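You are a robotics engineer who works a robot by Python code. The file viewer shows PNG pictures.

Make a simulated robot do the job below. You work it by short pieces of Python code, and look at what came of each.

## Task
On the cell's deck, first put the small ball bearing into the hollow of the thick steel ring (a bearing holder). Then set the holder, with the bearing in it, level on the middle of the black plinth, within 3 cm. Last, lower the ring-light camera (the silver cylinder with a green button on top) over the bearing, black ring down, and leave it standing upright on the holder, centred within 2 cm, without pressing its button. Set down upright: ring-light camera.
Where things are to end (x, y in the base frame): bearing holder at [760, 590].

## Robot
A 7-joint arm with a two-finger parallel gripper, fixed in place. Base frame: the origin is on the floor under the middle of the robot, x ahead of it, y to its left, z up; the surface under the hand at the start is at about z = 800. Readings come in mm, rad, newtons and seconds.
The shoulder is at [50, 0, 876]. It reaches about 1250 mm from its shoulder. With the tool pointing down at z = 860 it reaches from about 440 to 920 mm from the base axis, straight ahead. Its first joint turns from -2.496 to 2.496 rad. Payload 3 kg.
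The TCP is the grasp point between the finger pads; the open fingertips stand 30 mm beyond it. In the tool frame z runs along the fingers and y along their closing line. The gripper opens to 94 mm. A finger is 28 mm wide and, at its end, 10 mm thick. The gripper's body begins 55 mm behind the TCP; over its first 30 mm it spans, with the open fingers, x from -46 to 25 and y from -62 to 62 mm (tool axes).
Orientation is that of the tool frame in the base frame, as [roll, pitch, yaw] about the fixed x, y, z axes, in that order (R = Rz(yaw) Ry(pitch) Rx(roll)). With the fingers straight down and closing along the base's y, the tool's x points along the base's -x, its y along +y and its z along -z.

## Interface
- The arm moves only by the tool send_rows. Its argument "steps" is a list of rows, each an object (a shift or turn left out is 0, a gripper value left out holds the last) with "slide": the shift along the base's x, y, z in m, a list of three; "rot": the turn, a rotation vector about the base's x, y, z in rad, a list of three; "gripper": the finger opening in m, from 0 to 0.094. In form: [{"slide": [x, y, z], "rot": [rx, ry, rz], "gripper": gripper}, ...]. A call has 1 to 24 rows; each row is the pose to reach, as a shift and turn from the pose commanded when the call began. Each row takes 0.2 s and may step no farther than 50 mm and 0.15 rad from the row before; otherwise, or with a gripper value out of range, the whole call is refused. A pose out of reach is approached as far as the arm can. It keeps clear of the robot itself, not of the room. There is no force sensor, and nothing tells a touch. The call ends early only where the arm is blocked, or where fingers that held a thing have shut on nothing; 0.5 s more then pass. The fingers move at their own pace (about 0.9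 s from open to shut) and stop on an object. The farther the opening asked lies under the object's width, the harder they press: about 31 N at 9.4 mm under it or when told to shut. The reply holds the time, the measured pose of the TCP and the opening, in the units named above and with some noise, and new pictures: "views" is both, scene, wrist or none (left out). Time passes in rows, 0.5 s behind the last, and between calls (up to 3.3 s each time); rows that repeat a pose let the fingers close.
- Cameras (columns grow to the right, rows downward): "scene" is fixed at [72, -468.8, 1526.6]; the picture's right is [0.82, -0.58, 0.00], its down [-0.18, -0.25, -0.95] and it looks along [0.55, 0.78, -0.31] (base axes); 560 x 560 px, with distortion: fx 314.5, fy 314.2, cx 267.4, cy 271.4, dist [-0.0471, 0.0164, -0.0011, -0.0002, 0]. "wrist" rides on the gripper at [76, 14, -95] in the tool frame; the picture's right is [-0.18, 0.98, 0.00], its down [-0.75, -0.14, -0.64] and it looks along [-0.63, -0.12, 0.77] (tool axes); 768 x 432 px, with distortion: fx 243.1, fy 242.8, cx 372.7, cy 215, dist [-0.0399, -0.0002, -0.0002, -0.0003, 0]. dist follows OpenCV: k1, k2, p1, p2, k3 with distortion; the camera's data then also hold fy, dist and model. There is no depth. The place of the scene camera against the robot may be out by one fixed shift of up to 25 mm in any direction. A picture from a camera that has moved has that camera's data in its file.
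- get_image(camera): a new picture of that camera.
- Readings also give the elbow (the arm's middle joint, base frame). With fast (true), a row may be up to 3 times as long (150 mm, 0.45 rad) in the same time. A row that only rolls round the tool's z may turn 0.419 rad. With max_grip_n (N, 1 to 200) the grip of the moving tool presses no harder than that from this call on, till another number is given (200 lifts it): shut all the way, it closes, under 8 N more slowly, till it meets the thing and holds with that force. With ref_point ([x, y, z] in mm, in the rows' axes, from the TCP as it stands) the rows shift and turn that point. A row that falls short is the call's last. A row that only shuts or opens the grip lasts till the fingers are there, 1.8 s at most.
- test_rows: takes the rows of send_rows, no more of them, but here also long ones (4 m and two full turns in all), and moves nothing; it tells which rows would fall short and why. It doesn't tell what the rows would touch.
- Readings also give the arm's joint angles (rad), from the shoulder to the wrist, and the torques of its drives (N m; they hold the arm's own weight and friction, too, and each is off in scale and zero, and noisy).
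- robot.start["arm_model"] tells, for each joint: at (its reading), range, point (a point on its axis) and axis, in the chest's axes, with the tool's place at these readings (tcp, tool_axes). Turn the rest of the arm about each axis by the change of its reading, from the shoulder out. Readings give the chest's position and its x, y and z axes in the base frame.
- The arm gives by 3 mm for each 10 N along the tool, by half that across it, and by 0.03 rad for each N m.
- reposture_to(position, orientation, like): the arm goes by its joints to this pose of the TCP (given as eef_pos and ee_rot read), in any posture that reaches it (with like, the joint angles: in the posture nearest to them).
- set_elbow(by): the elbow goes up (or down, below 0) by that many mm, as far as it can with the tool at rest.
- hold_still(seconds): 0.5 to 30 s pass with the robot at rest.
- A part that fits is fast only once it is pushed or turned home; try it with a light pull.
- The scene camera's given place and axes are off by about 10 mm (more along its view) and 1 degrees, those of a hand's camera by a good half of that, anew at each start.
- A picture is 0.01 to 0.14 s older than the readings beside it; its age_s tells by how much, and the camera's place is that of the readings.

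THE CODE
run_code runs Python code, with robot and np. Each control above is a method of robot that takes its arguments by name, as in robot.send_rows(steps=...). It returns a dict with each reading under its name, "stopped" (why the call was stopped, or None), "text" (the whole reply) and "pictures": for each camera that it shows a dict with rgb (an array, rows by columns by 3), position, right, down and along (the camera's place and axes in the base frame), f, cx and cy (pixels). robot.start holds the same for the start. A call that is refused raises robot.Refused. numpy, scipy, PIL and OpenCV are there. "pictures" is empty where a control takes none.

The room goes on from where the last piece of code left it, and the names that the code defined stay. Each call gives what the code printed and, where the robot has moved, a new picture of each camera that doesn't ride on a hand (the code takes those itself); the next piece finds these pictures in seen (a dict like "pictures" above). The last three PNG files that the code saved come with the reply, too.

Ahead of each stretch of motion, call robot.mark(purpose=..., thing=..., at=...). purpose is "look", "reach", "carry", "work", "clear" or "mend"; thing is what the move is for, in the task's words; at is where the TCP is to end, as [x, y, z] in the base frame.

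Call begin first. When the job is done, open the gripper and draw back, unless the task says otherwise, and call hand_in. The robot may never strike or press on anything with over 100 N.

Request:
begin()

```text
The code runs in /workdir/runs/start0.
time_s: 0.0
eef_pos: [351.6, 546.1, 1190.1]
ee_rot: [3.141, -0.002, -3.14]
gripper_width: 94.0
joint angles: [-1.045, 0.166, -0.014, 0.239, 0.024, 0.564, 1.061]
joint torques: [0.85, -21.38, 1.21, -4.26, 0.14, -0.06, 0.09]
elbow: [221.1, 315.0, 1467.3]
chest position: [0.1, -0.1, 960.4]
chest axes: [[1.0, 0.0, 0.0], [0.0, 1.0, -0.0001], [0.0, 0.0001, 1.0]]
at 0 s; pictures: scene
```

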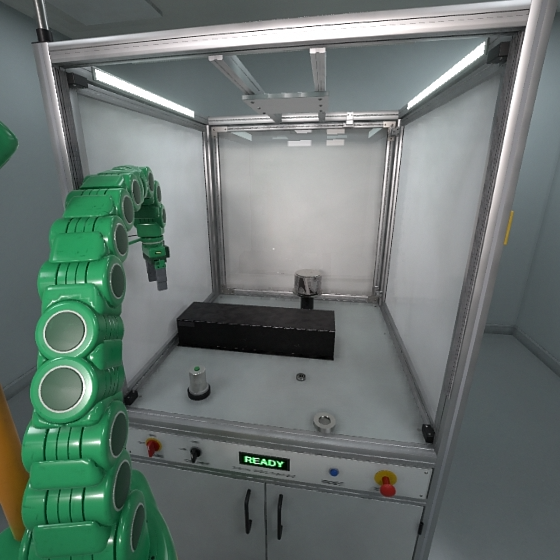

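```python
import cv2, json
from PIL import Image
s=robot.start
for k,v in s.items():
    if k!='pictures': print(k, v)
for c,p in s['pictures'].items():
    print(c,{k:(v if k!='rgb' else v.shape) for k,v in p.items()})
w=robot.get_image(camera='wrist')
print(w.keys())
p=w['pictures']['wrist']
print({k:(v if k!='rgb' else v.shape) for k,v in p.items()})
Image.fromarray(p['rgb']).resize((1536,864),Image.LANCZOS).save('w0.png')
sc=s['pictures']['scene']
Image.fromarray(sc['rgb']).crop((120,250,440,470)).resize((1440,990),Image.LANCZOS).save('s0.png')
```

```text
stopped None
text time_s: 0.0
eef_pos: [351.6, 546.1, 1190.1]
ee_rot: [3.141, -0.002, -3.14]
gripper_width: 94.0
joint angles: [-1.045, 0.166, -0.014, 0.239, 0.024, 0.564, 1.061]
joint torques: [0.85, -21.38, 1.21, -4.26, 0.14, -0.06, 0.09]
elbow: [221.1, 315.0, 1467.3]
chest position: [0.1, -0.1, 960.4]
chest axes: [[1.0, 0.0, 0.0], [0.0, 1.0, -0.0001], [0.0, 0.0001, 1.0]]
time_s 0.0
eef_pos [351.6, 546.1, 1190.1]
ee_rot [3.141, -0.002, -3.14]
gripper_width 94.0
joint angles [-1.045, 0.166, -0.014, 0.239, 0.024, 0.564, 1.061]
joint torques [0.85, -21.38, 1.21, -4.26, 0.14, -0.06, 0.09]
elbow [221.1, 315.0, 1467.3]
chest position [0.1, -0.1, 960.4]
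chest axes [[1.0, 0.0, 0.0], [0.0, 1.0, -0.0001], [0.0, 0.0001, 1.0]]
arm_model {'at': [-1.04545, 0.16563, -0.01344, 0.23841, 0.02374, 0.56357, 1.06116], 'range': [[-2.46091, 2.46091], [-0.41888, 0.64577], [-0.62832, 0.62832], [-0.29671, 0.64577], [-2.86234, 2.86234], [-0.68068, 0.68068], [-3.00197, 3.00197]], 'point': [[50.0, -0.1, -84.8], [70.1, 34.6, 158.3], [108.2, 102.7, 302.1], [220.8, 312.6, 509.4], [260.4, 383.5, 519.2], [351.3, 546.1, 423.2], [351.3, 546.1, 363.2]], 'axis': [[0.0, 0.0001, -1.0], [-2.5955, 1.5045, 0.0], [0.8817, 1.521, -0.9536], [-3.485, 1.9611, -0.0942], [0.4844, 0.8666, 0.1199], [-2.6186, 1.4638, -0.0001], [0.0001, 0.0001, -1.0]], 'slides': [False, False, False, False, False, False, False], 'tcp': [351.3, 546.1, 228.2], 'tool_axes': [[-1.0, 0.0001, -0.0001], [0.0001, 1.0, 0.0001], [0.0001, 0.0001, -1.0]]}
scene {'position': array([  72. , -468.8, 1526.6]), 'right': array([ 0.8165, -0.5774,  0.    ]), 'down': array([-0.1786, -0.2526, -0.951 ]), 'along': array([ 0.5491,  0.7764, -0.3093]), 'f': 314.5, 'cx': 267.4, 'cy': 271.4, 'fy': 314.2, 'dist': array([-0.0471,  0.0164, -0.0011, -0.0002,  0.    ]), 'model': 'radial', 'age_s': 0.076, 'rgb': (560, 560, 3)}
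wrist {'position': array([ 273.6,  561.6, 1284.4]), 'right': array([0.1852, 0.9827, 0.    ]), 'down': array([ 0.7539, -0.1421,  0.6415]), 'along': array([ 0.6304, -0.1188, -0.7671]), 'f': 243.1, 'cx': 372.7, 'cy': 215.0, 'fy': 242.8, 'dist': array([-0.0399, -0.0002, -0.0002, -0.0003,  0.    ]), 'model': 'radial', 'age_s': 0.028, 'rgb': (432, 768, 3)}
dict_keys(['stopped', 'text', 'taken', 'pictures'])
{'position': array([ 273.6,  561.6, 1284.4]), 'right': array([0.1852, 0.9827, 0.    ]), 'down': array([ 0.7539, -0.1421,  0.6415]), 'along': array([ 0.6304, -0.1188, -0.7671]), 'f': 243.1, 'cx': 372.7, 'cy': 215.0, 'fy': 242.8, 'dist': array([-0.0399, -0.0002, -0.0002, -0.0003,  0.    ]), 'model': 'radial', 'age_s': 0.028, 'rgb': (432, 768, 3)}
at 0 s; pictures: w0.png, s0.png
```

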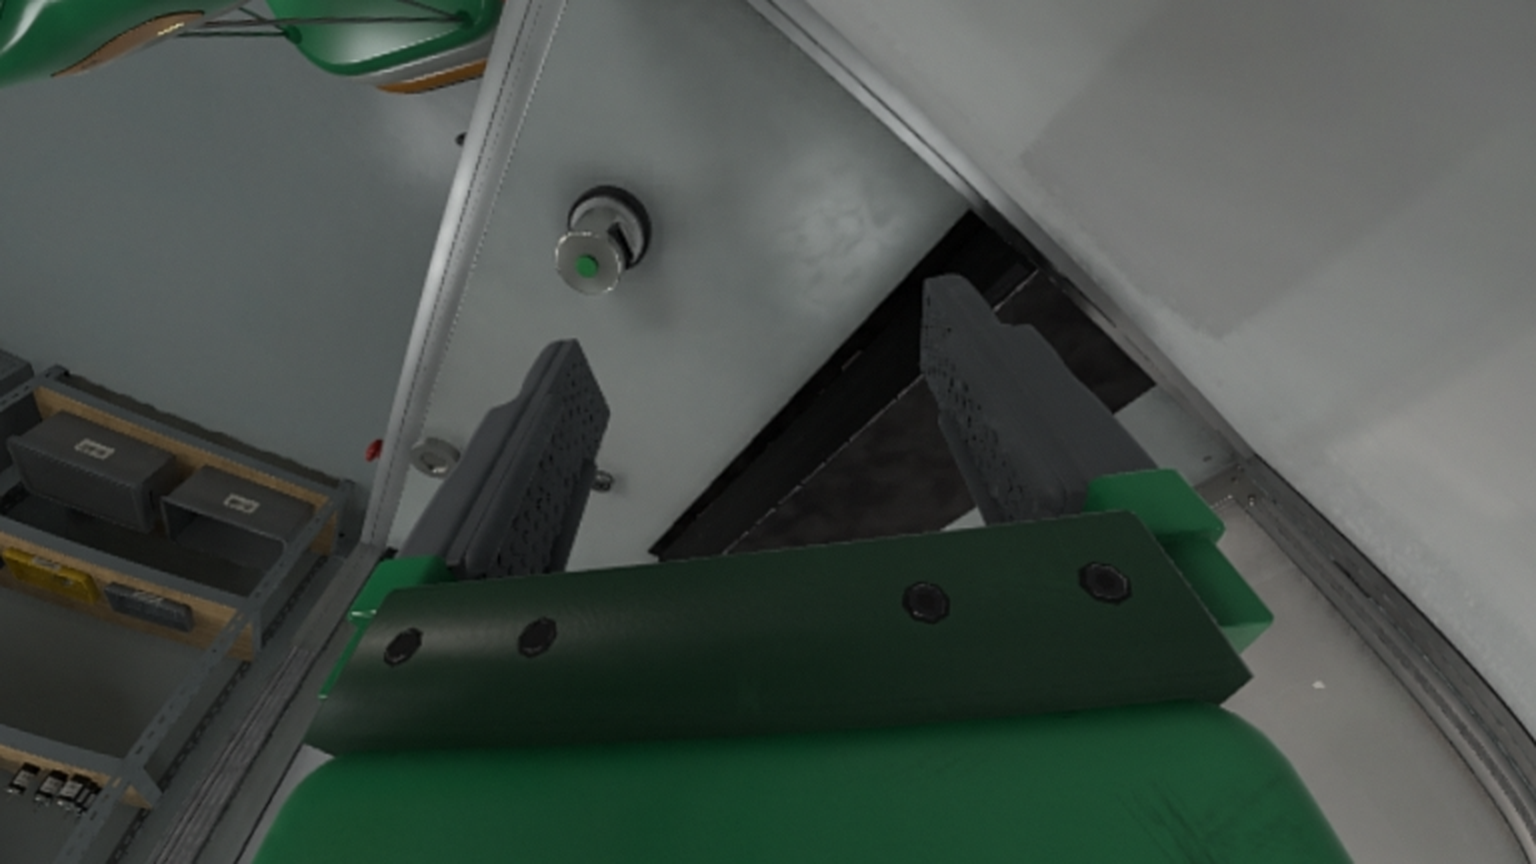

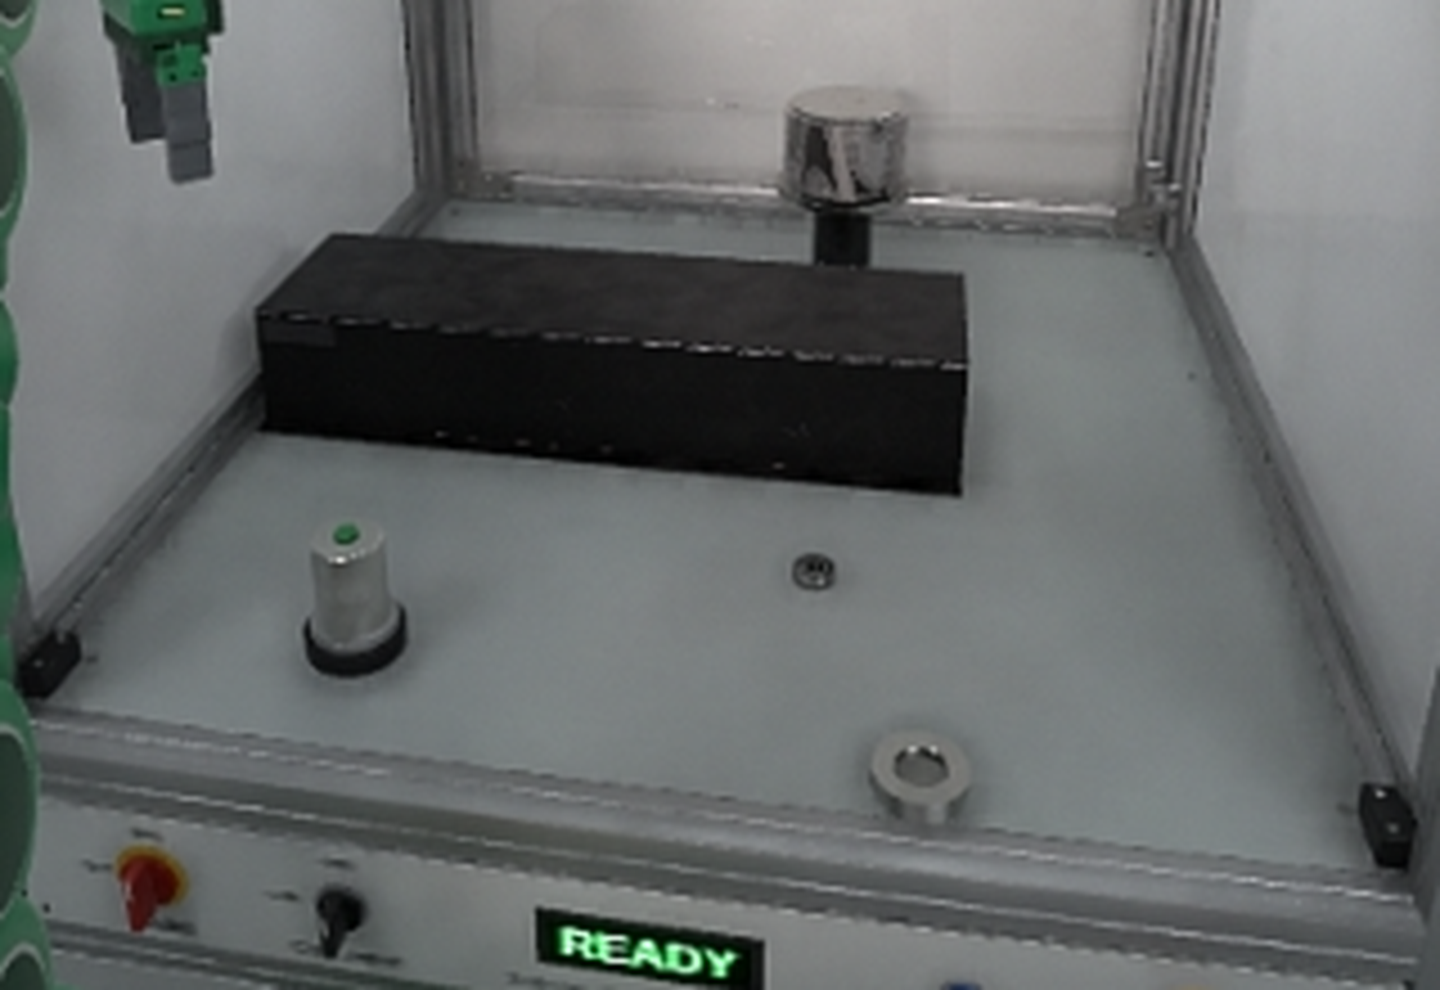

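```python
from scipy.spatial.transform import Rotation as Rot
def K(p): return np.array([[p['f'],0,p['cx']],[0,p.get('fy',p['f']),p['cy']],[0,0,1]])
def Rm(p): return np.stack([p['right'],p['down'],p['along']],1)
def ray(p,u,v):
    n=cv2.undistortPoints(np.array([[[u,v]]],float),K(p),np.array(p['dist']))[0,0]
    d=Rm(p)@np.array([n[0],n[1],1]); return np.array(p['position'],float),d/np.linalg.norm(d)
def onz(p,u,v,z):
    o,d=ray(p,u,v); return o+d*(z-o[2])/d[2]
def proj(p,P):
    P=np.atleast_2d(np.array(P,float)); c=(P-p['position'])@Rm(p)
    return cv2.projectPoints(c,np.zeros(3),np.zeros(3),K(p),np.array(p['dist']))[0][:,0]
def tri(*obs):
    A=np.zeros((3,3));b=np.zeros(3);rs=[]
    for p,u,v in obs:
        o,d=ray(p,u,v);M=np.eye(3)-np.outer(d,d);A+=M;b+=M@o;rs.append((o,M))
    X=np.linalg.solve(A,b);return X.round(1),[round(float(np.linalg.norm(M@(X-o))),1) for o,M in rs]
def crop(p,box,s,name,marks=None):
    im=Image.fromarray(p['rgb']).crop(box).resize(((box[2]-box[0])*s,(box[3]-box[1])*s),Image.BICUBIC)
    a=np.array(im)
    if marks is not None:
        for u,v in marks: cv2.circle(a,(int((u+.5-box[0])*s),int((v+.5-box[1])*s)),2,(255,0,0),-1)
    Image.fromarray(a).save(name)
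W0=p; S0=sc
S=lambda x,y:(S0,120+x/4.5-.5,250+y/4.5-.5)
Wp=lambda x,y:(W0,x/2-.5,y/2-.5)
print('button',tri(S(346,533),Wp(587,266)))
print('holder',tri(S(921,765),Wp(434,456)))
print('bearing',tri(S(814,568),Wp(602,481)))
print('plinth FL bottom',tri(S(265,430),Wp(973,211)))
print('plinth FL top',tri(S(257,314),Wp(1037,268)))
print('plinth FR bottom',tri(S(962,495),Wp(650,551)))
print('plinth BL top',tri(S(332,234),Wp(1154,386)))
for n,q in dict(holder=(921,790),bearing=(814,577),cam=(355,648),FLb=(265,430),FRb=(962,495),deckFL=(40,705),deckFR=(1400,870),deckBL=(440,205),deckBR=(1170,250)).items():
    print(n,onz(*S(*q),800).round())
print(proj(S0,[[351.6,546.1-52,1160],[351.6,546.1+52,1160]]), S(191,180)[1:],S(145,140)[1:])
crop(S0,(280,355,350,445),12,'a.png'); crop(S0,(170,355,230,410),16,'b.png'); crop(W0,(190,80,350,260),6,'c.png')
```

```text
button (array([396.9, 404.3, 891.2]), [0.5, 0.5])
holder (array([644.5,  50.6, 801.5]), [7.6, 7.6])
bearing (array([735.4, 262.5, 796.3]), [5.0, 5.0])
plinth FL bottom (array([450.8, 756. , 784.1]), [2.6, 2.6])
plinth FL top (array([459.7, 764.3, 906.6]), [0.3, 0.3])
plinth FR bottom (array([921.8, 273.2, 786.9]), [5.8, 5.8])
plinth BL top (array([593.3, 894.5, 913. ]), [1.9, 1.9])
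holder [640.  39. 800.]
bearing [731. 253. 800.]
cam [389. 388. 800.]
FLb [445. 731. 800.]
FRb [916. 265. 800.]
deckFL [176. 459. 800.]
deckFR [ 835. -185.  800.]
deckBL [ 845. 1151.  800.]
deckBR [1523.  487.  800.]
[[166.30396885 288.45927906]
 [156.67802064 279.68659048]] (161.94444444444446, 289.5) (151.72222222222223, 280.6111111111111)
at 0 s; pictures: a.png, b.png, c.png
```

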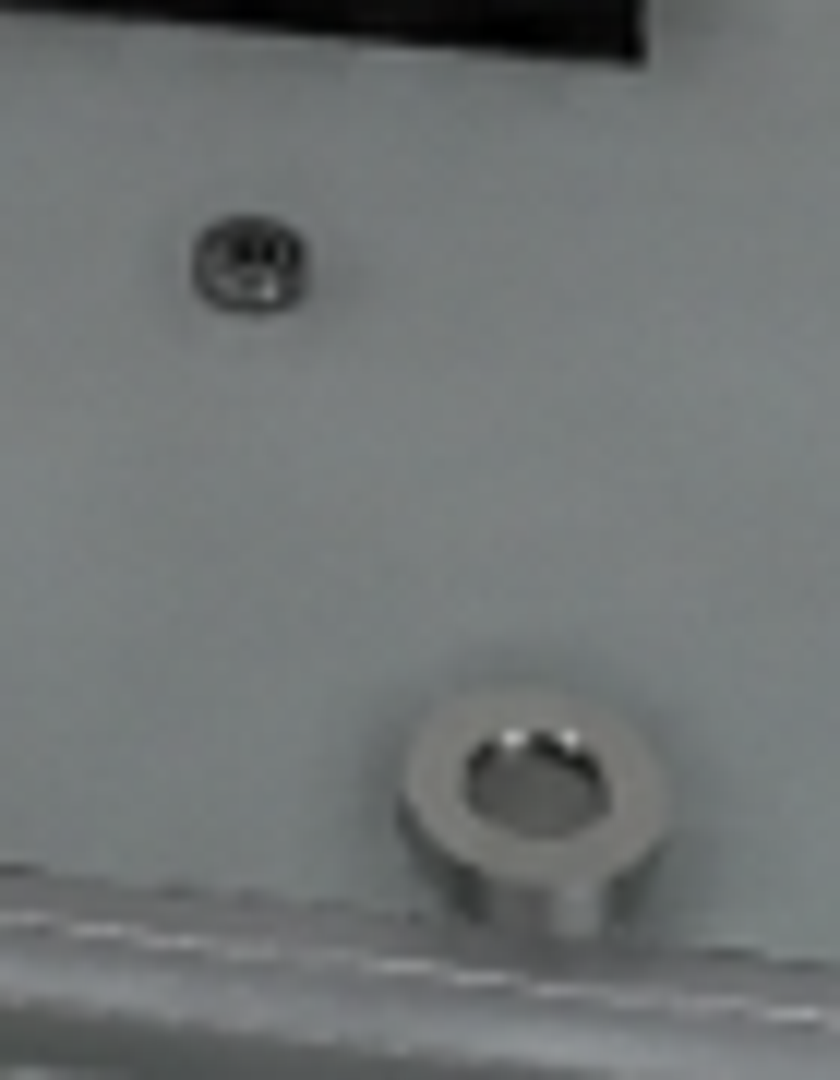

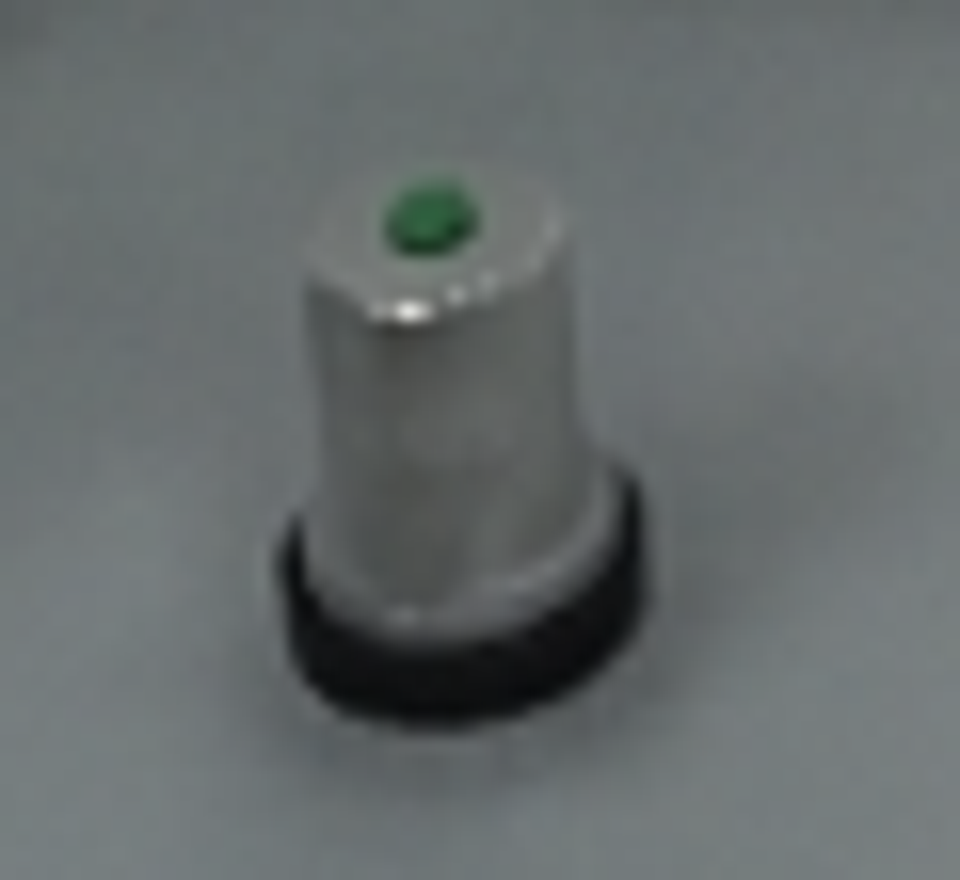

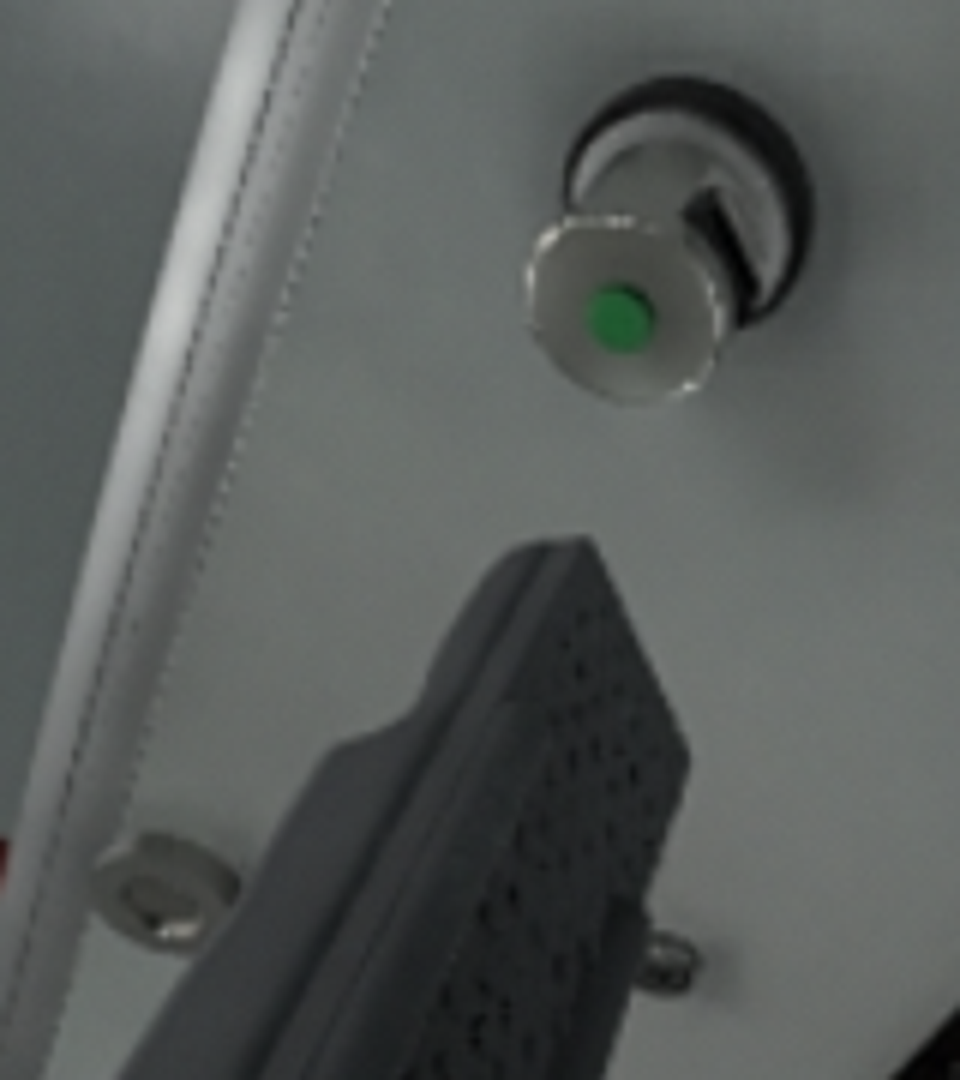

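```python
R0=np.diag([-1.,1,-1])
cmdP=np.array([351.4,546.1,1190.0]); cmdR=R0.copy()
def ori(yaw,tilt=0):
    # yaw about base z; tilt: fingers lean outward along the yaw heading
    return Rot.from_euler('z',yaw,degrees=True).as_matrix()@Rot.from_euler('y',-tilt,degrees=True).as_matrix()@R0
def row(P,R,g=None):
    r={'slide':[float(x) for x in (np.array(P)-cmdP)/1000],'rot':[float(x) for x in Rot.from_matrix(R@cmdR.T).as_rotvec()]}
    if g is not None:r['gripper']=float(g)/1000
    return r
print(ori(0,20)[:,2])
for z in (945,1000,1060):
  for t in (0,10,15,20,25):
    r=robot.test_rows(steps=[row([640,300,1050],ori(20,t)),row([760,590,z],ori(40,t))])
    print(z,t,r['text'])
for P,R in (([735,260,830],ori(20)),([642,48,830],ori(5)),([642,48,830],ori(5,20)),([397,404,860],ori(49,20))):
    print(P,robot.test_rows(steps=[row(P,R)])['text'])
```

```text
[ 0.34202014  0.         -0.93969262]
945 0 would fall short: row 2 (row 2: joint 6 at its end (1 is at the shoulder); short by 88.0 mm and 0.087 rad; no clear posture reaches the last pose from here; it does with the tool turned by [0.175, -0.192, 0.0] rad about the base axes)
945 10 would fall short: row 2 (row 2: the arm can't take that pose from this posture; short by 30.0 mm and 0.035 rad; no clear posture reaches the last pose from here; it does with the tool turned by [0.262, -0.017, 0.035] rad about the base axes)
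945 15 every row is in reach
945 20 every row is in reach
945 25 every row is in reach
1000 0 would fall short: row 2 (row 2: joint 6 at its end (1 is at the shoulder); short by 99.0 mm and 0.122 rad; no clear posture reaches the last pose from here; it does with the tool turned by [0.524, -0.052, 0.0] rad about the base axes)
1000 10 would fall short: row 2 (row 2: the arm can't take that pose from this posture; short by 44.0 mm and 0.052 rad; no clear posture reaches the last pose from here; it does with the tool turned by [0.262, -0.017, 0.035] rad about the base axes)
1000 15 would fall short: row 2 (row 2: the arm can't take that pose from this posture; short by 17.0 mm and 0.017 rad; no clear posture reaches the last pose from here; it does with the tool turned by [0.262, -0.035, 0.052] rad about the base axes)
1000 20 every row is in reach
1000 25 every row is in reach
1060 0 would fall short: row 2 (row 2: joint 6 at its end (1 is at the shoulder); short by 117.0 mm and 0.14 rad; no clear posture reaches the last pose from here; it does with the tool turned by [0.332, -0.401, 0.0] rad about the base axes)
1060 10 would fall short: row 2 (row 2: joint 6 at its end (1 is at the shoulder); short by 61.0 mm and 0.07 rad; no clear posture reaches the last pose from here; it does with the tool turned by [0.175, -0.192, 0.0] rad about the base axes)
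1060 15 would fall short: row 2 (row 2: the arm can't take that pose from this posture; short by 37.0 mm and 0.035 rad; no clear posture reaches the last pose from here; it does with the tool turned by [0.262, -0.035, 0.052] rad about the base axes)
1060 20 would fall short: row 2 (row 2: the arm can't take that pose from this posture; short by 12.0 mm and 0.017 rad; no clear posture reaches the last pose from here; it does with the tool turned by [0.244, -0.035, 0.07] rad about the base axes)
1060 25 every row is in reach
[735, 260, 830] every row is in reach
[642, 48, 830] every row is in reach
[642, 48, 830] every row is in reach
[397, 404, 860] every row is in reach
at 0 s; pictures: scene
```

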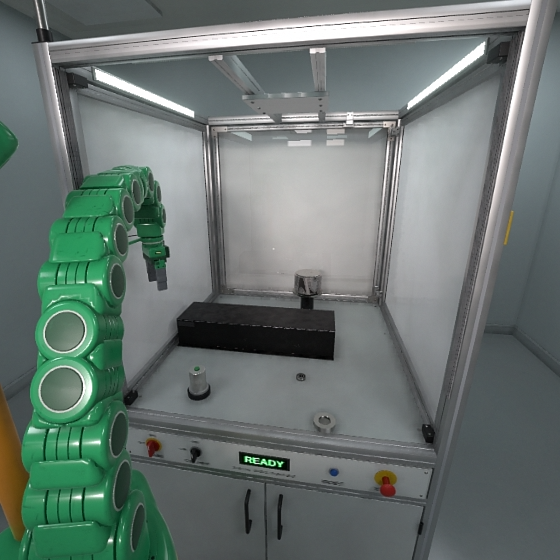

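```python
for P,y,t in (([735,260,830],40,0),([735,260,950],40,0),([642,48,850],40,0),([642,48,830],45,22),([642,48,900],45,22),([397,404,870],45,30),([397,404,980],45,30),([397,404,870],45,26),([760,590,1060],40,30),([760,590,990],40,22)):
    print(P,y,t,robot.test_rows(steps=[row(P,ori(y,t))])['text'])
tcp=np.array(s['eef_pos'])
pts=[tcp+R0@np.array([x,y,z]) for x in(-14,14) for y in(-47,47) for z in (30,0)]
m=proj(W0,pts);print(m.round(1))
def gam(p,g=0.6):
    q=dict(p);q['rgb']=(255*(p['rgb']/255.)**g).astype(np.uint8);return q
crop(gam(W0),(200,110,600,310),4,'a.png',m)
crop(gam(S0),(130,225,185,300),14,'b.png')
```

```text
[735, 260, 830] 40 0 every row is in reach
[735, 260, 950] 40 0 every row is in reach
[642, 48, 850] 40 0 every row is in reach
[642, 48, 830] 45 22 every row is in reach
[642, 48, 900] 45 22 every row is in reach
[397, 404, 870] 45 30 every row is in reach
[397, 404, 980] 45 30 every row is in reach
[397, 404, 870] 45 26 every row is in reach
[760, 590, 1060] 40 30 every row is in reach
[760, 590, 990] 40 22 every row is in reach
[[305.8 212.7]
 [294.7 246.1]
 [450.3 191. ]
 [464.3 223.4]
 [289.  176.9]
 [273.  208.2]
 [451.  149.3]
 [467.5 178. ]]
at 0 s; pictures: scene, a.png, b.png
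```

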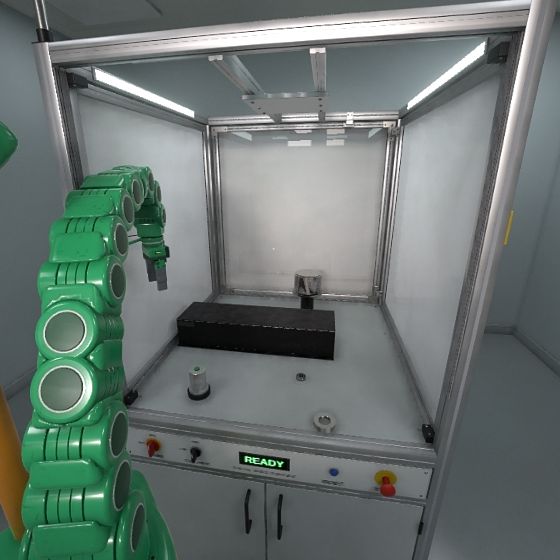

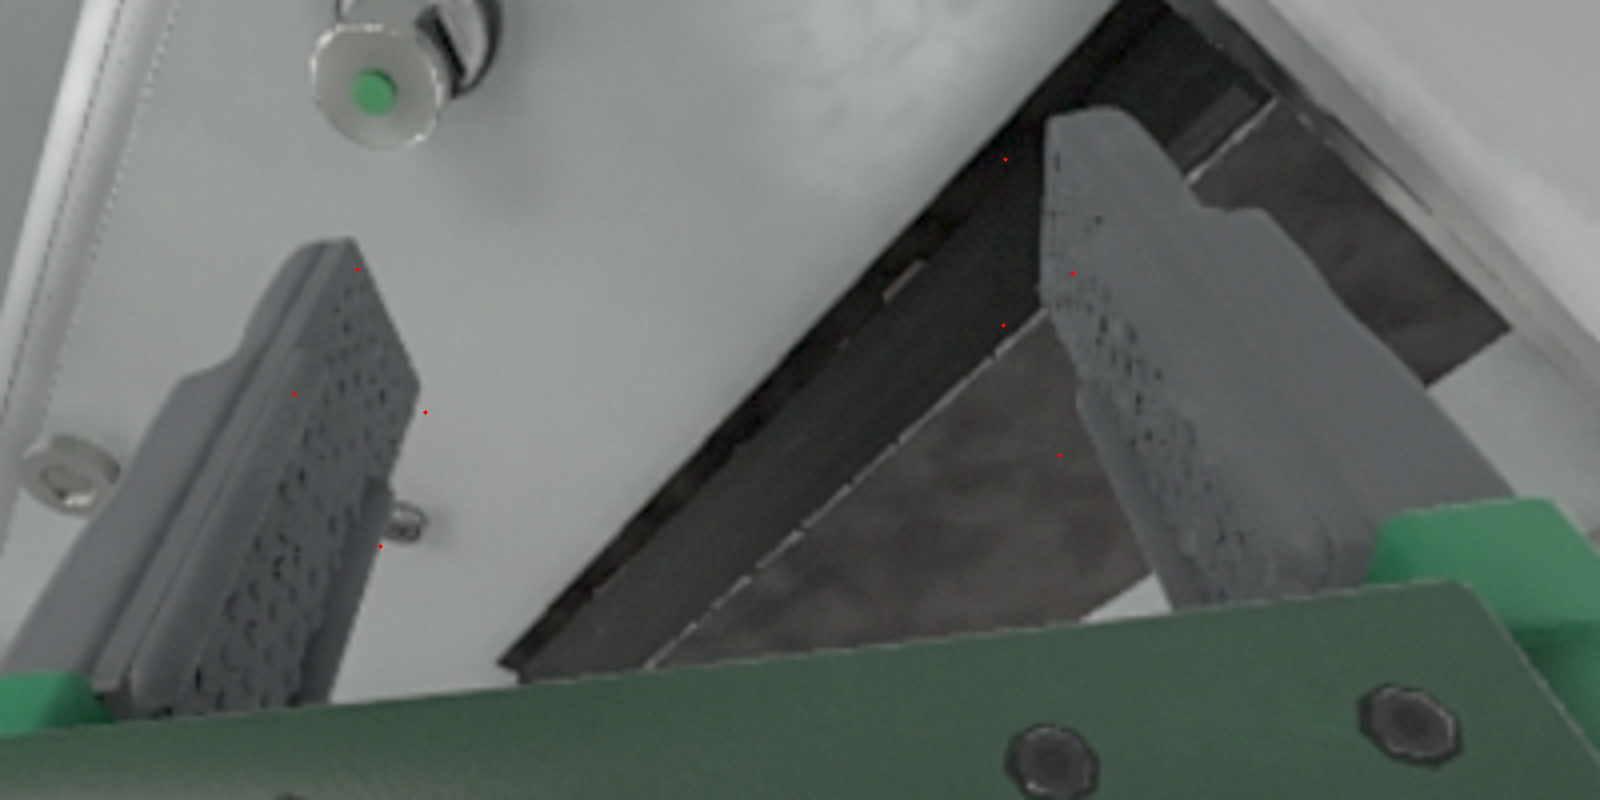

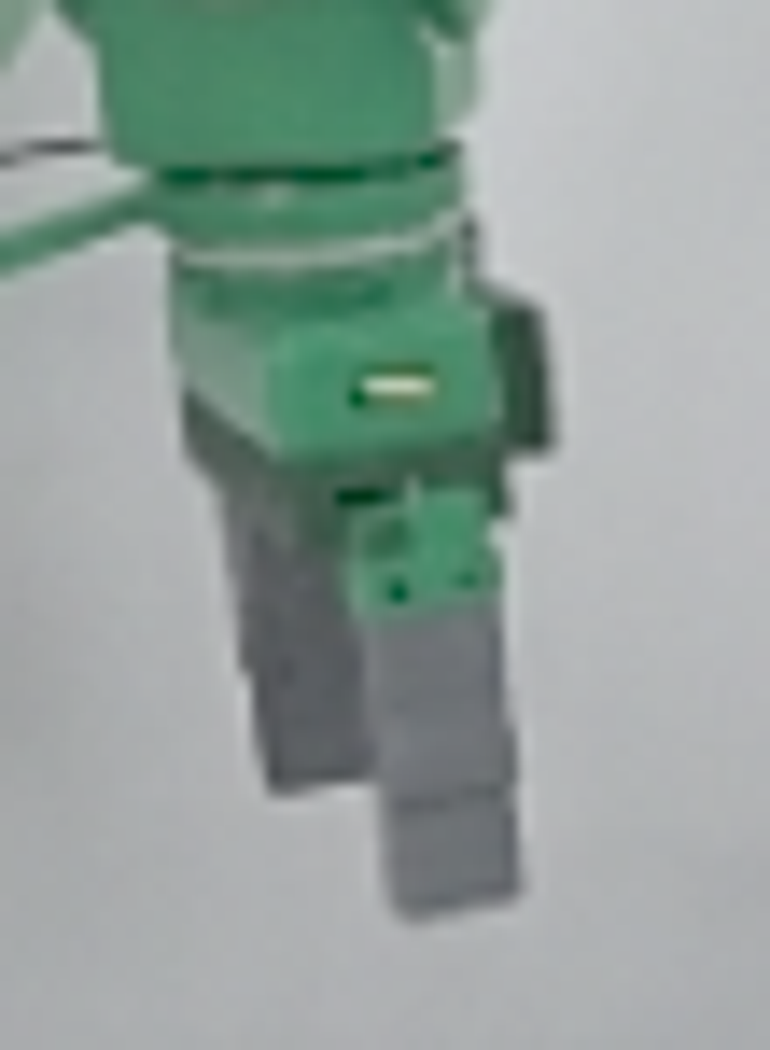

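```python
from scipy.spatial.transform import Slerp
from scipy.interpolate import interp1d
cmdG=94.
def plan(wps,g=None,v=42.,w=0.12,nmin=3,blend=0,gspan=(0,1)):
    Ps=[cmdP]+[np.array(a,float) for a,b in wps]; Rs=Rot.from_matrix([cmdR]+[b for a,b in wps])
    c=[0]
    for i in range(1,len(Ps)):
        c.append(c[-1]+max(np.linalg.norm(Ps[i]-Ps[i-1])/v,(Rs[i]*Rs[i-1].inv()).magnitude()/w,1e-3))
    L=c[-1];fP=interp1d(c,np.array(Ps),axis=0);fR=Slerp(c,Rs)
    n=max(nmin,int(np.ceil(L+1.7)))
    wt=np.array([min(1,(i+1)*0.45,(n-i)*0.33) for i in range(n)]);ts=np.clip(np.cumsum(wt)/wt.sum()*L,0,L)
    rows=[];out=[]
    for i,t in enumerate(ts):
        b=min(blend,t,L-t);tt=np.clip(np.linspace(t-b,t+b,9),0,L)
        P=fP(tt).mean(0);R=fR(tt).mean().as_matrix()
        gg=None
        if g is not None and t/L>=gspan[0]: gg=g
        rows.append(row(P,R,gg));out.append(P)
    return rows,np.array(out)
log=[]
def move(wps,g=None,grip=None,**k):
    global cmdP,cmdR,cmdG,last
    rows,out=plan(wps,g,**k)
    t=robot.test_rows(steps=rows)['text']
    if 'every row' not in t: print(t);return None
    kw={} if grip is None else {'max_grip_n':grip}
    r=robot.send_rows(steps=rows,**kw)
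    cmdP=np.array(wps[-1][0],float);cmdR=wps[-1][1]
    if g is not None:cmdG=g
    last=r;log.append(r)
    Rr=Rot.from_euler('xyz',r['ee_rot']).as_matrix()
    print(len(rows),'rows; stopped',r['stopped'],'pos',r['eef_pos'],'err',(np.array(r['eef_pos'])-cmdP).round(1),Rot.from_matrix(Rr@cmdR.T).as_rotvec().round(4),'g',r['gripper_width'],'\n q',r['joint angles'],'tq',r['joint torques'])
    return r
V={}
def snap(name,n=4):
    ps=[robot.get_image(camera='wrist')['pictures']['wrist'] for i in range(n)]
    q=dict(ps[-1]);q['rgb']=np.mean([a['rgb'] for a in ps],0).round().astype(np.uint8)
    for k in('position','right','down','along'): q[k]=np.mean([a[k] for a in ps],0)
    q['tcp']=np.array(last['eef_pos']);q['R']=Rot.from_euler('xyz',last['ee_rot']).as_matrix();q['g']=last['gripper_width']
    q['scene']=robot.get_image(camera='scene')['pictures']['scene']
    V[name]=q
    print('cam spread',np.ptp([a['position'] for a in ps],axis=0),'cam in tool',((q['position']-q['tcp'])@q['R']).round(1))
    Image.fromarray(gam(q,.75)['rgb']).resize((1536,864),Image.BICUBIC).save('w.png')
    return q
last=s;snap('0')
robot.mark(purpose='reach',thing='small ball bearing',at=[735,260,832])
move([([722,252,945],ori(20))])
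snap('1')
```

```text
cam spread [0. 0. 0.] cam in tool [ 78.2  15.7 -94.1]
15 rows; stopped None pos [722.2, 253.4, 943.5] err [ 0.2  1.4 -1.5] [-0.0032  0.0042 -0.0025] g 94.0 
 q [-0.648, 0.278, 0.223, 0.25, -0.311, 0.426, 0.052] tq [1.43, -24.8, -3.41, -4.37, 0.03, 0.06, 0.12]
cam spread [0. 0. 0.] cam in tool [ 76.   13.8 -95. ]
at 4 s; pictures: scene, w.png
```

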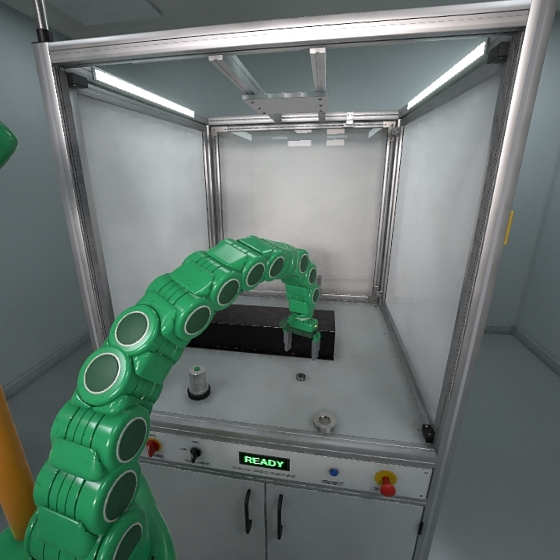

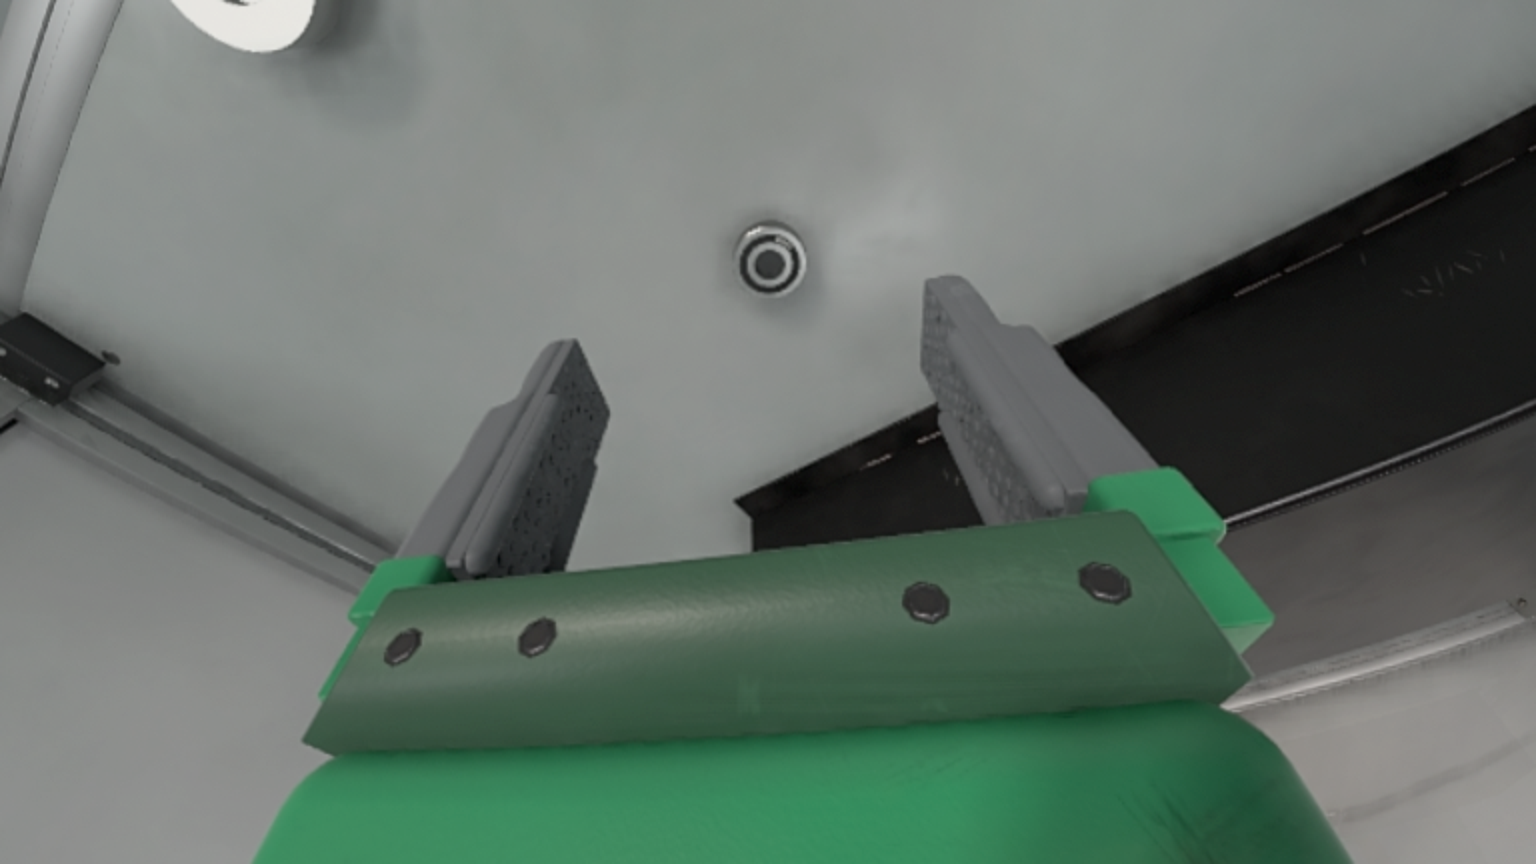

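```python
q=V['1']
crop(gam(q,.8),(360,105,410,155),20,'a.png')
crop(gam(q,.7),(260,125,490,235),7,'b.png')
crop(gam(q['scene'],.7),(265,305,345,395),12,'c.png')
print(tri((q,384.2,131.5),Wp(602,481)),tri((q,384.2,131.5),S(814,568)))
print('plinth corner',tri((q,366.5,250),Wp(650,551)),tri((q,366.5,250),S(962,495)))
print(q['position'],Rm(q), q['R'].T@Rm(q), R0.T@Rm(V['0']),ori(20).T@Rm(q))
print(last['text'])
print(robot.get_image(camera='wrist')['text'])
```

```text
(array([732.9, 264.8, 794.9]), [2.9, 2.9]) (array([737.1, 264.8, 798.2]), [3.2, 3.2])
plinth corner (array([917.4, 274.9, 787.6]), [3.7, 3.7]) (array([926.9, 276.1, 787.2]), [2.3, 2.3])
[ 646.4  240.9 1038.9] [[-0.1619  0.7585  0.6311]
 [ 0.9868  0.1263  0.1013]
 [-0.0029  0.6392 -0.769 ]] [[-1.82950575e-01 -7.53094320e-01 -6.31820279e-01]
 [ 9.83119103e-01 -1.39892907e-01 -1.17885405e-01]
 [ 4.19508777e-04 -6.42751507e-01  7.66039207e-01]] [[-0.1852 -0.7539 -0.6304]
 [ 0.9827 -0.1421 -0.1188]
 [ 0.     -0.6415  0.7671]] [[-0.18536924 -0.755954   -0.62768665]
 [ 0.98266174 -0.1407391  -0.12065805]
 [ 0.0029     -0.6392      0.769     ]]
time_s: 3.5
eef_pos: [722.2, 253.4, 943.5]
ee_rot: [-3.14, -0.005, -2.795]
gripper_width: 94.0
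joint angles: [-0.648, 0.278, 0.223, 0.25, -0.311, 0.426, 0.052]
joint torques: [1.43, -24.8, -3.41, -4.37, 0.03, 0.06, 0.12]
elbow: [504.1, 158.7, 1310.1]
joints allow a turn about the tool's z of: [2.967, -2.967]
chest position: [0.2, -0.1, 960.4]
chest axes: [[1.0, 0.0, -0.0001], [0.0, 1.0, -0.0001], [0.0001, 0.0001, 1.0]]
taken
at 4 s; pictures: a.png, b.png, c.png
```

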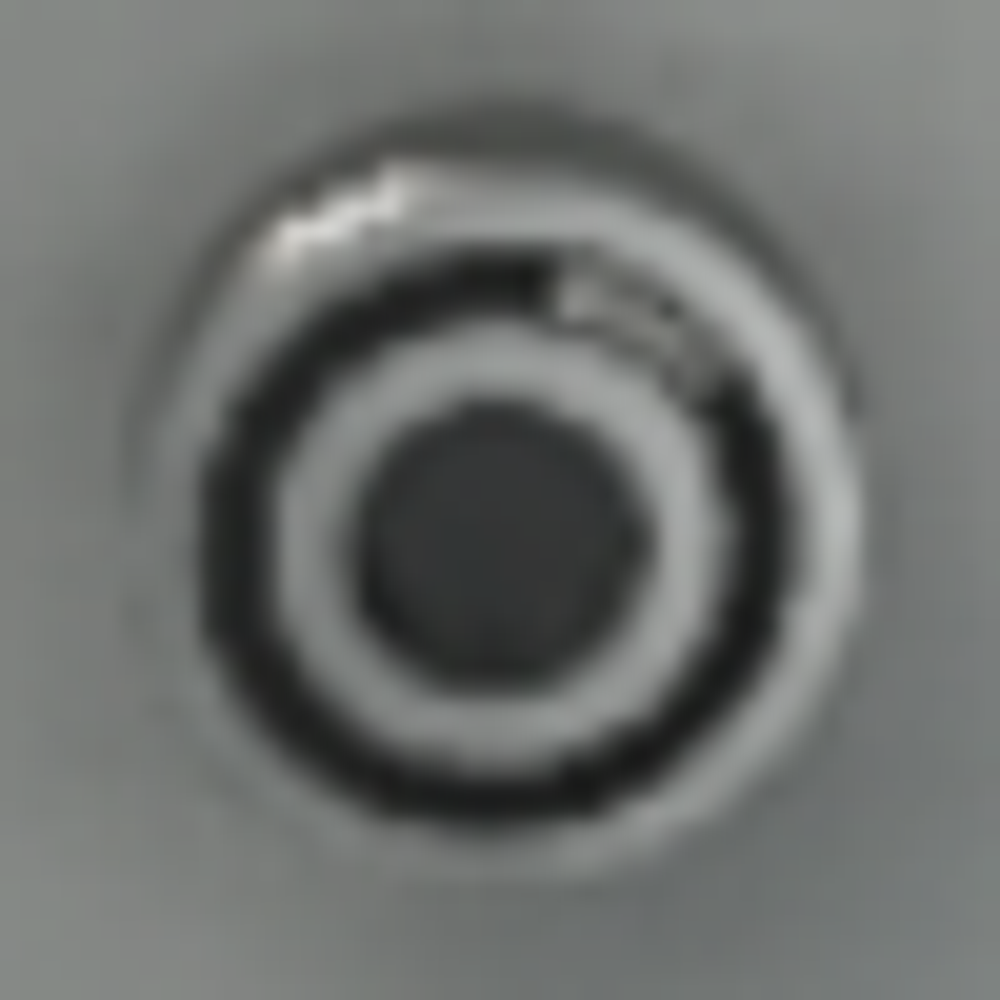

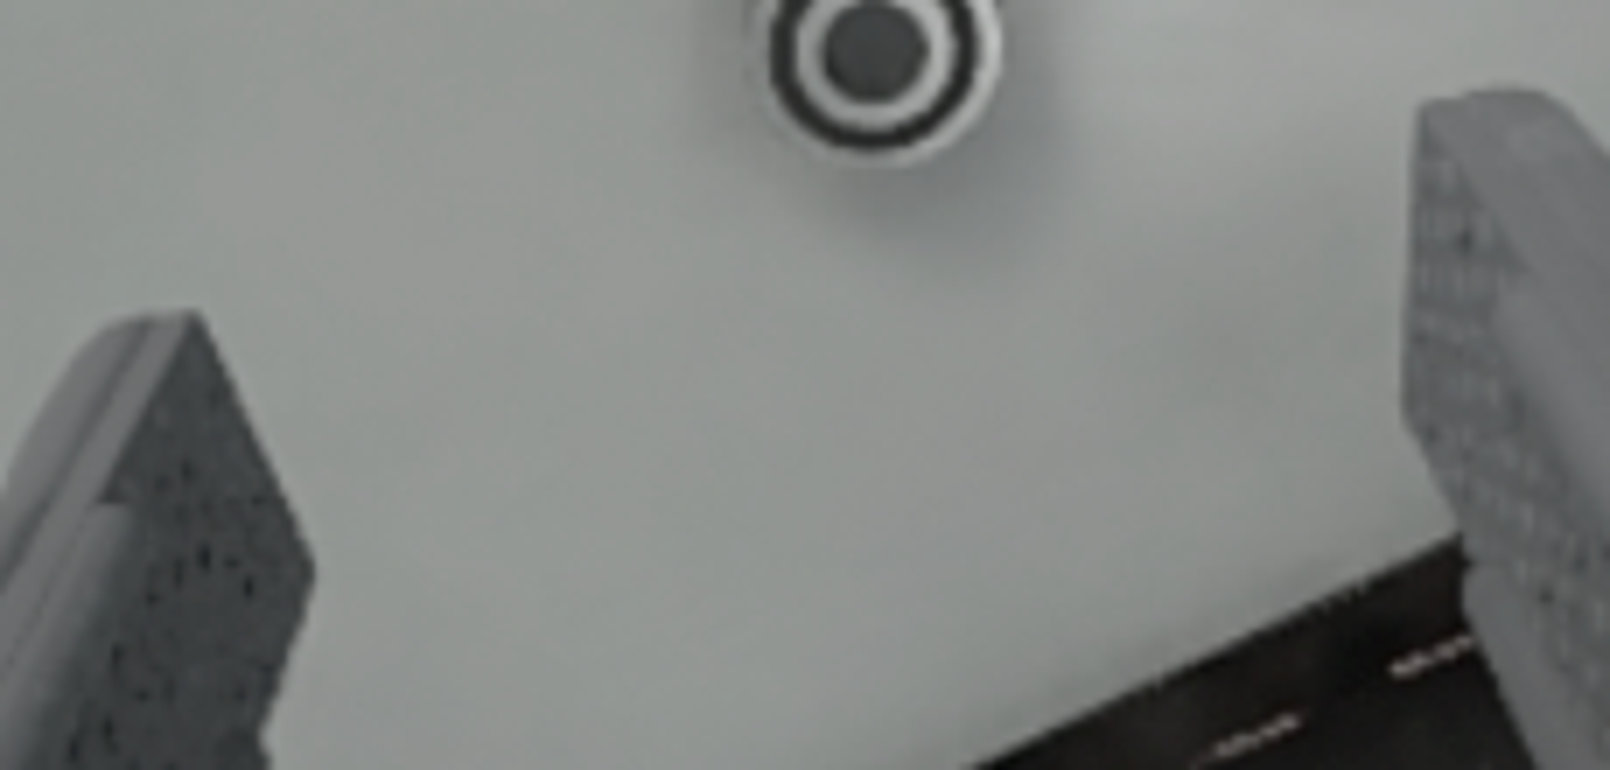

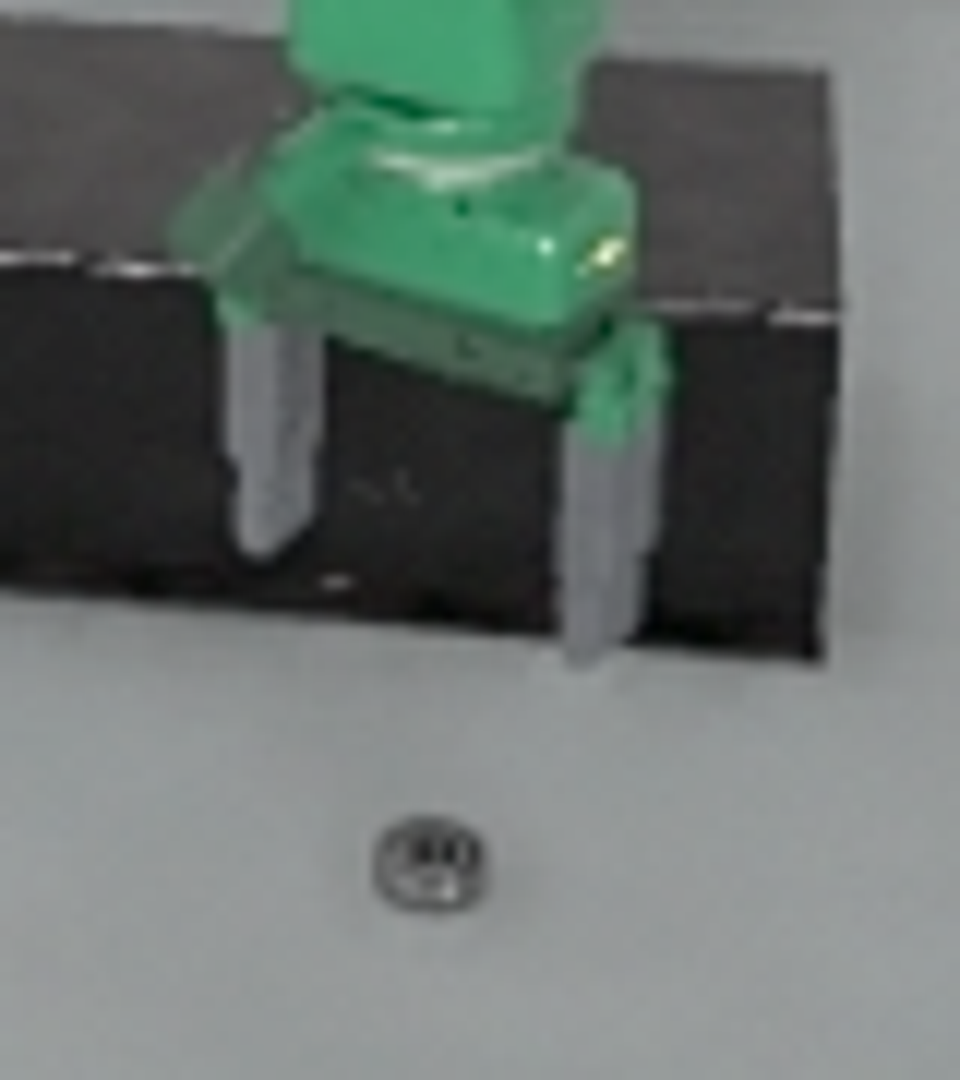

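```python
from scipy.optimize import least_squares
def orth(A):
    u,_,vt=np.linalg.svd(A);return u@vt
M0=orth(R0.T@Rm(V['0'])); c0=np.array([76,14.3,-95.])
def toolpose(q):
    R=orth(Rm(q))@M0.T; return q['position']-R@c0,R
def mk(base,pos,R):
    d=dict(base);d['position']=pos;d['right'],d['down'],d['along']=R.T;return d
def camtool(x): return mk(V['0'],c0+x[:3],M0@Rot.from_rotvec(x[3:6]).as_matrix())
def wcam(n,x):
    t,R=toolpose(V[n]);return mk(V[n],t+R@(c0+x[:3]),R@M0@Rot.from_rotvec(x[3:6]).as_matrix())
def scam(x,base=None): return mk(base or S0,S0['position']+x[6:9],orth(Rm(S0))@Rot.from_rotvec(x[9:12]).as_matrix())
def C(box,sc_,x,y): return (box[0]+x/sc_-.5,box[1]+y/sc_-.5)
H=lambda x,y:(x/2-.5,y/2-.5)
# finger corners: (opening, sx, sy, u, v)
fing=[(94,1,-1,*C((260,125),7,197,309)),(94,-1,-1,*C((260,125),7,318,571)),(94,1,1,*C((260,125),7,1418,103)),(94,-1,1,*C((260,125),7,1399,414))]
obs={'bear':[('0',*C((190,80),6,666,970),1),('1',*C((360,105),20,496,541),.3),('S',*C((280,355),12,251,254),.6)],
 'FRb':[('0',*C((200,110),4,497,663),.5),('1',*H(733,501),.5),('S',*C((280,355),12,648,69),.5)],
 'button':[('0',*C((190,80),6,618,321),.4),('S',*C((170,355),16,432,212),.5)],
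 'hold':[('0',*C((190,80),6,156,908),.7),('S',*C((280,355),12,538,784),.5)],
 'FLb':[('0',*H(973,211),1),('S',*S(265,430)[1:],1)],
 'FLt':[('0',*C((200,110),4,1277,98),.7),('S',*S(257,314)[1:],.7)],
 'BLt':[('0',*C((200,110),4,1512,326),.7),('S',*S(332,234)[1:],.7)]}
# finger tips in scene: (view, tool point, u, v)
sf=[('0',[0,-55,30],*C((130,225),14,460,910)),('1',[13,-51,30],*C((265,305),12,582,668)),('1',[13,51,30],*C((265,305),12,258,558))]
def BA(extra=None,show=True):
    global X,PT
    names=list(obs)
    def cam(n,x): return scam(x) if n=='S' else wcam(n,x)
    x0=np.zeros(14);x0[12]=13.5
    P0=[tri(*[(cam(n,x0),u,v) for n,u,v,_ in obs[k]])[0] for k in names]
    vn=sorted(V)
    def res(z):
        x=z[:14];P=z[14:].reshape(-1,3)
        r=list(x[:3]/5)+list(x[3:6]/.01)+list(x[6:9]/15)+list(x[9:12]/.015)+[(x[12]-13.5)/1,x[13]/.7]
        ct=camtool(x)
        for g,sx,sy,u,v in fing: r+=list((proj(ct,[sx*x[12],sy*(g/2+x[13]),30])[0]-(u,v))/.6)
        cs={n:cam(n,x) for n in vn+['S']}
        for k,Pk in zip(names,P):
            for n,u,v,sg in obs[k]: r+=list((proj(cs[n],Pk)[0]-(u,v))/np.hypot(sg,.3))
        for n,tp,u,v in sf:
            t,R=toolpose(V[n]); r+=list((proj(cs['S'],t+R@tp)[0]-(u,v))/.8)
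        if extra: r+=extra(x,dict(zip(names,P)))
        return np.array(r)
    o=least_squares(res,np.r_[x0,np.ravel(P0)],x_scale='jac')
    sd=np.sqrt(np.diag(np.linalg.inv(o.jac.T@o.jac)))
    X=o.x[:14];PT=dict(zip(names,o.x[14:].reshape(-1,3)))
    if show:
        np.set_printoptions(suppress=True,linewidth=160)
        print('X',X.round(3),'\nsd',sd[:14].round(3),'cost',o.cost)
        for i,k in enumerate(names):print(k,PT[k].round(1),sd[14+3*i:17+3*i].round(1))
        print(o.fun.round(1))
BA()
```

```text
X [-3.593 -1.952  5.878 -0.016 -0.001 -0.005 19.434 19.061 -7.78  -0.001 -0.004  0.003 13.72   0.47 ] 
sd [1.016 0.871 1.609 0.004 0.005 0.004 6.477 8.07  7.556 0.007 0.007 0.004 0.257 0.607] cost 6.304578114085708
bear [736.1 264.1 809.3] [1.6 0.9 4.1]
FRb [915.6 273.1 799.5] [4.5 1.7 4.6]
button [403.8 403.5 899.6] [1.5 1.8 2.6]
hold [647.6  55.4 817.9] [2.9 2.5 4.1]
FLb [453.2 745.1 795.6] [4.  5.4 8.9]
FLt [463.3 755.5 913.6] [3.8 5.1 7. ]
BLt [593.7 885.8 917.3] [7.8 9.7 8.8]
[-0.7 -0.4  1.2 -1.6 -0.1 -0.5  1.3  1.3 -0.5 -0.1 -0.3  0.2  0.2  0.7 -0.1 -0.1  0.3  0.2 -0.5  0.2  0.3 -0.3 -0.1  0.4  0.1 -0.   0.3  0.2 -0.   0.1  0.
 -0.1  0.1 -0.1 -0.  -0.2  0.3 -0.2  0.   0.2 -0.1  0.1  0.   0.3 -0.6  0.3  0.   0.1 -0.2  0.2 -0.  -0.   0.  -0.   0.7  0.1 -1.1 -0.1  0.1 -0.4]
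at 4 s; pictures: none, as the robot has not moved
```

```python
robot.mark(purpose='reach',thing='small ball bearing',at=[736,264,834])
move([([736,264,862],ori(20))],g=52)
q=snap('2');print(toolpose(q)[0], Rot.from_matrix(toolpose(q)[1]@cmdR.T).as_rotvec())
crop(gam(q,.7),(300,110,450,220),9,'a.png')
crop(gam(q['scene'],.7),(265,315,345,395),12,'c.png')
```

```text
4 rows; stopped None pos [735.9, 264.9, 861.7] err [-0.1  0.9 -0.3] [-0.0039  0.006  -0.0025] g 52.3 
 q [-0.703, 0.321, 0.265, 0.241, -0.319, 0.391, 0.037] tq [1.03, -24.7, -3.7, -5.62, 0.07, 0.64, 0.09]
cam spread [0. 0. 0.] cam in tool [ 77.5  15.  -94.5]
[734.25366374 265.53448237 861.24186217] [-0.00307409  0.00552047  0.00225303]
at 5 s; pictures: scene, w.png, a.png, c.png
```

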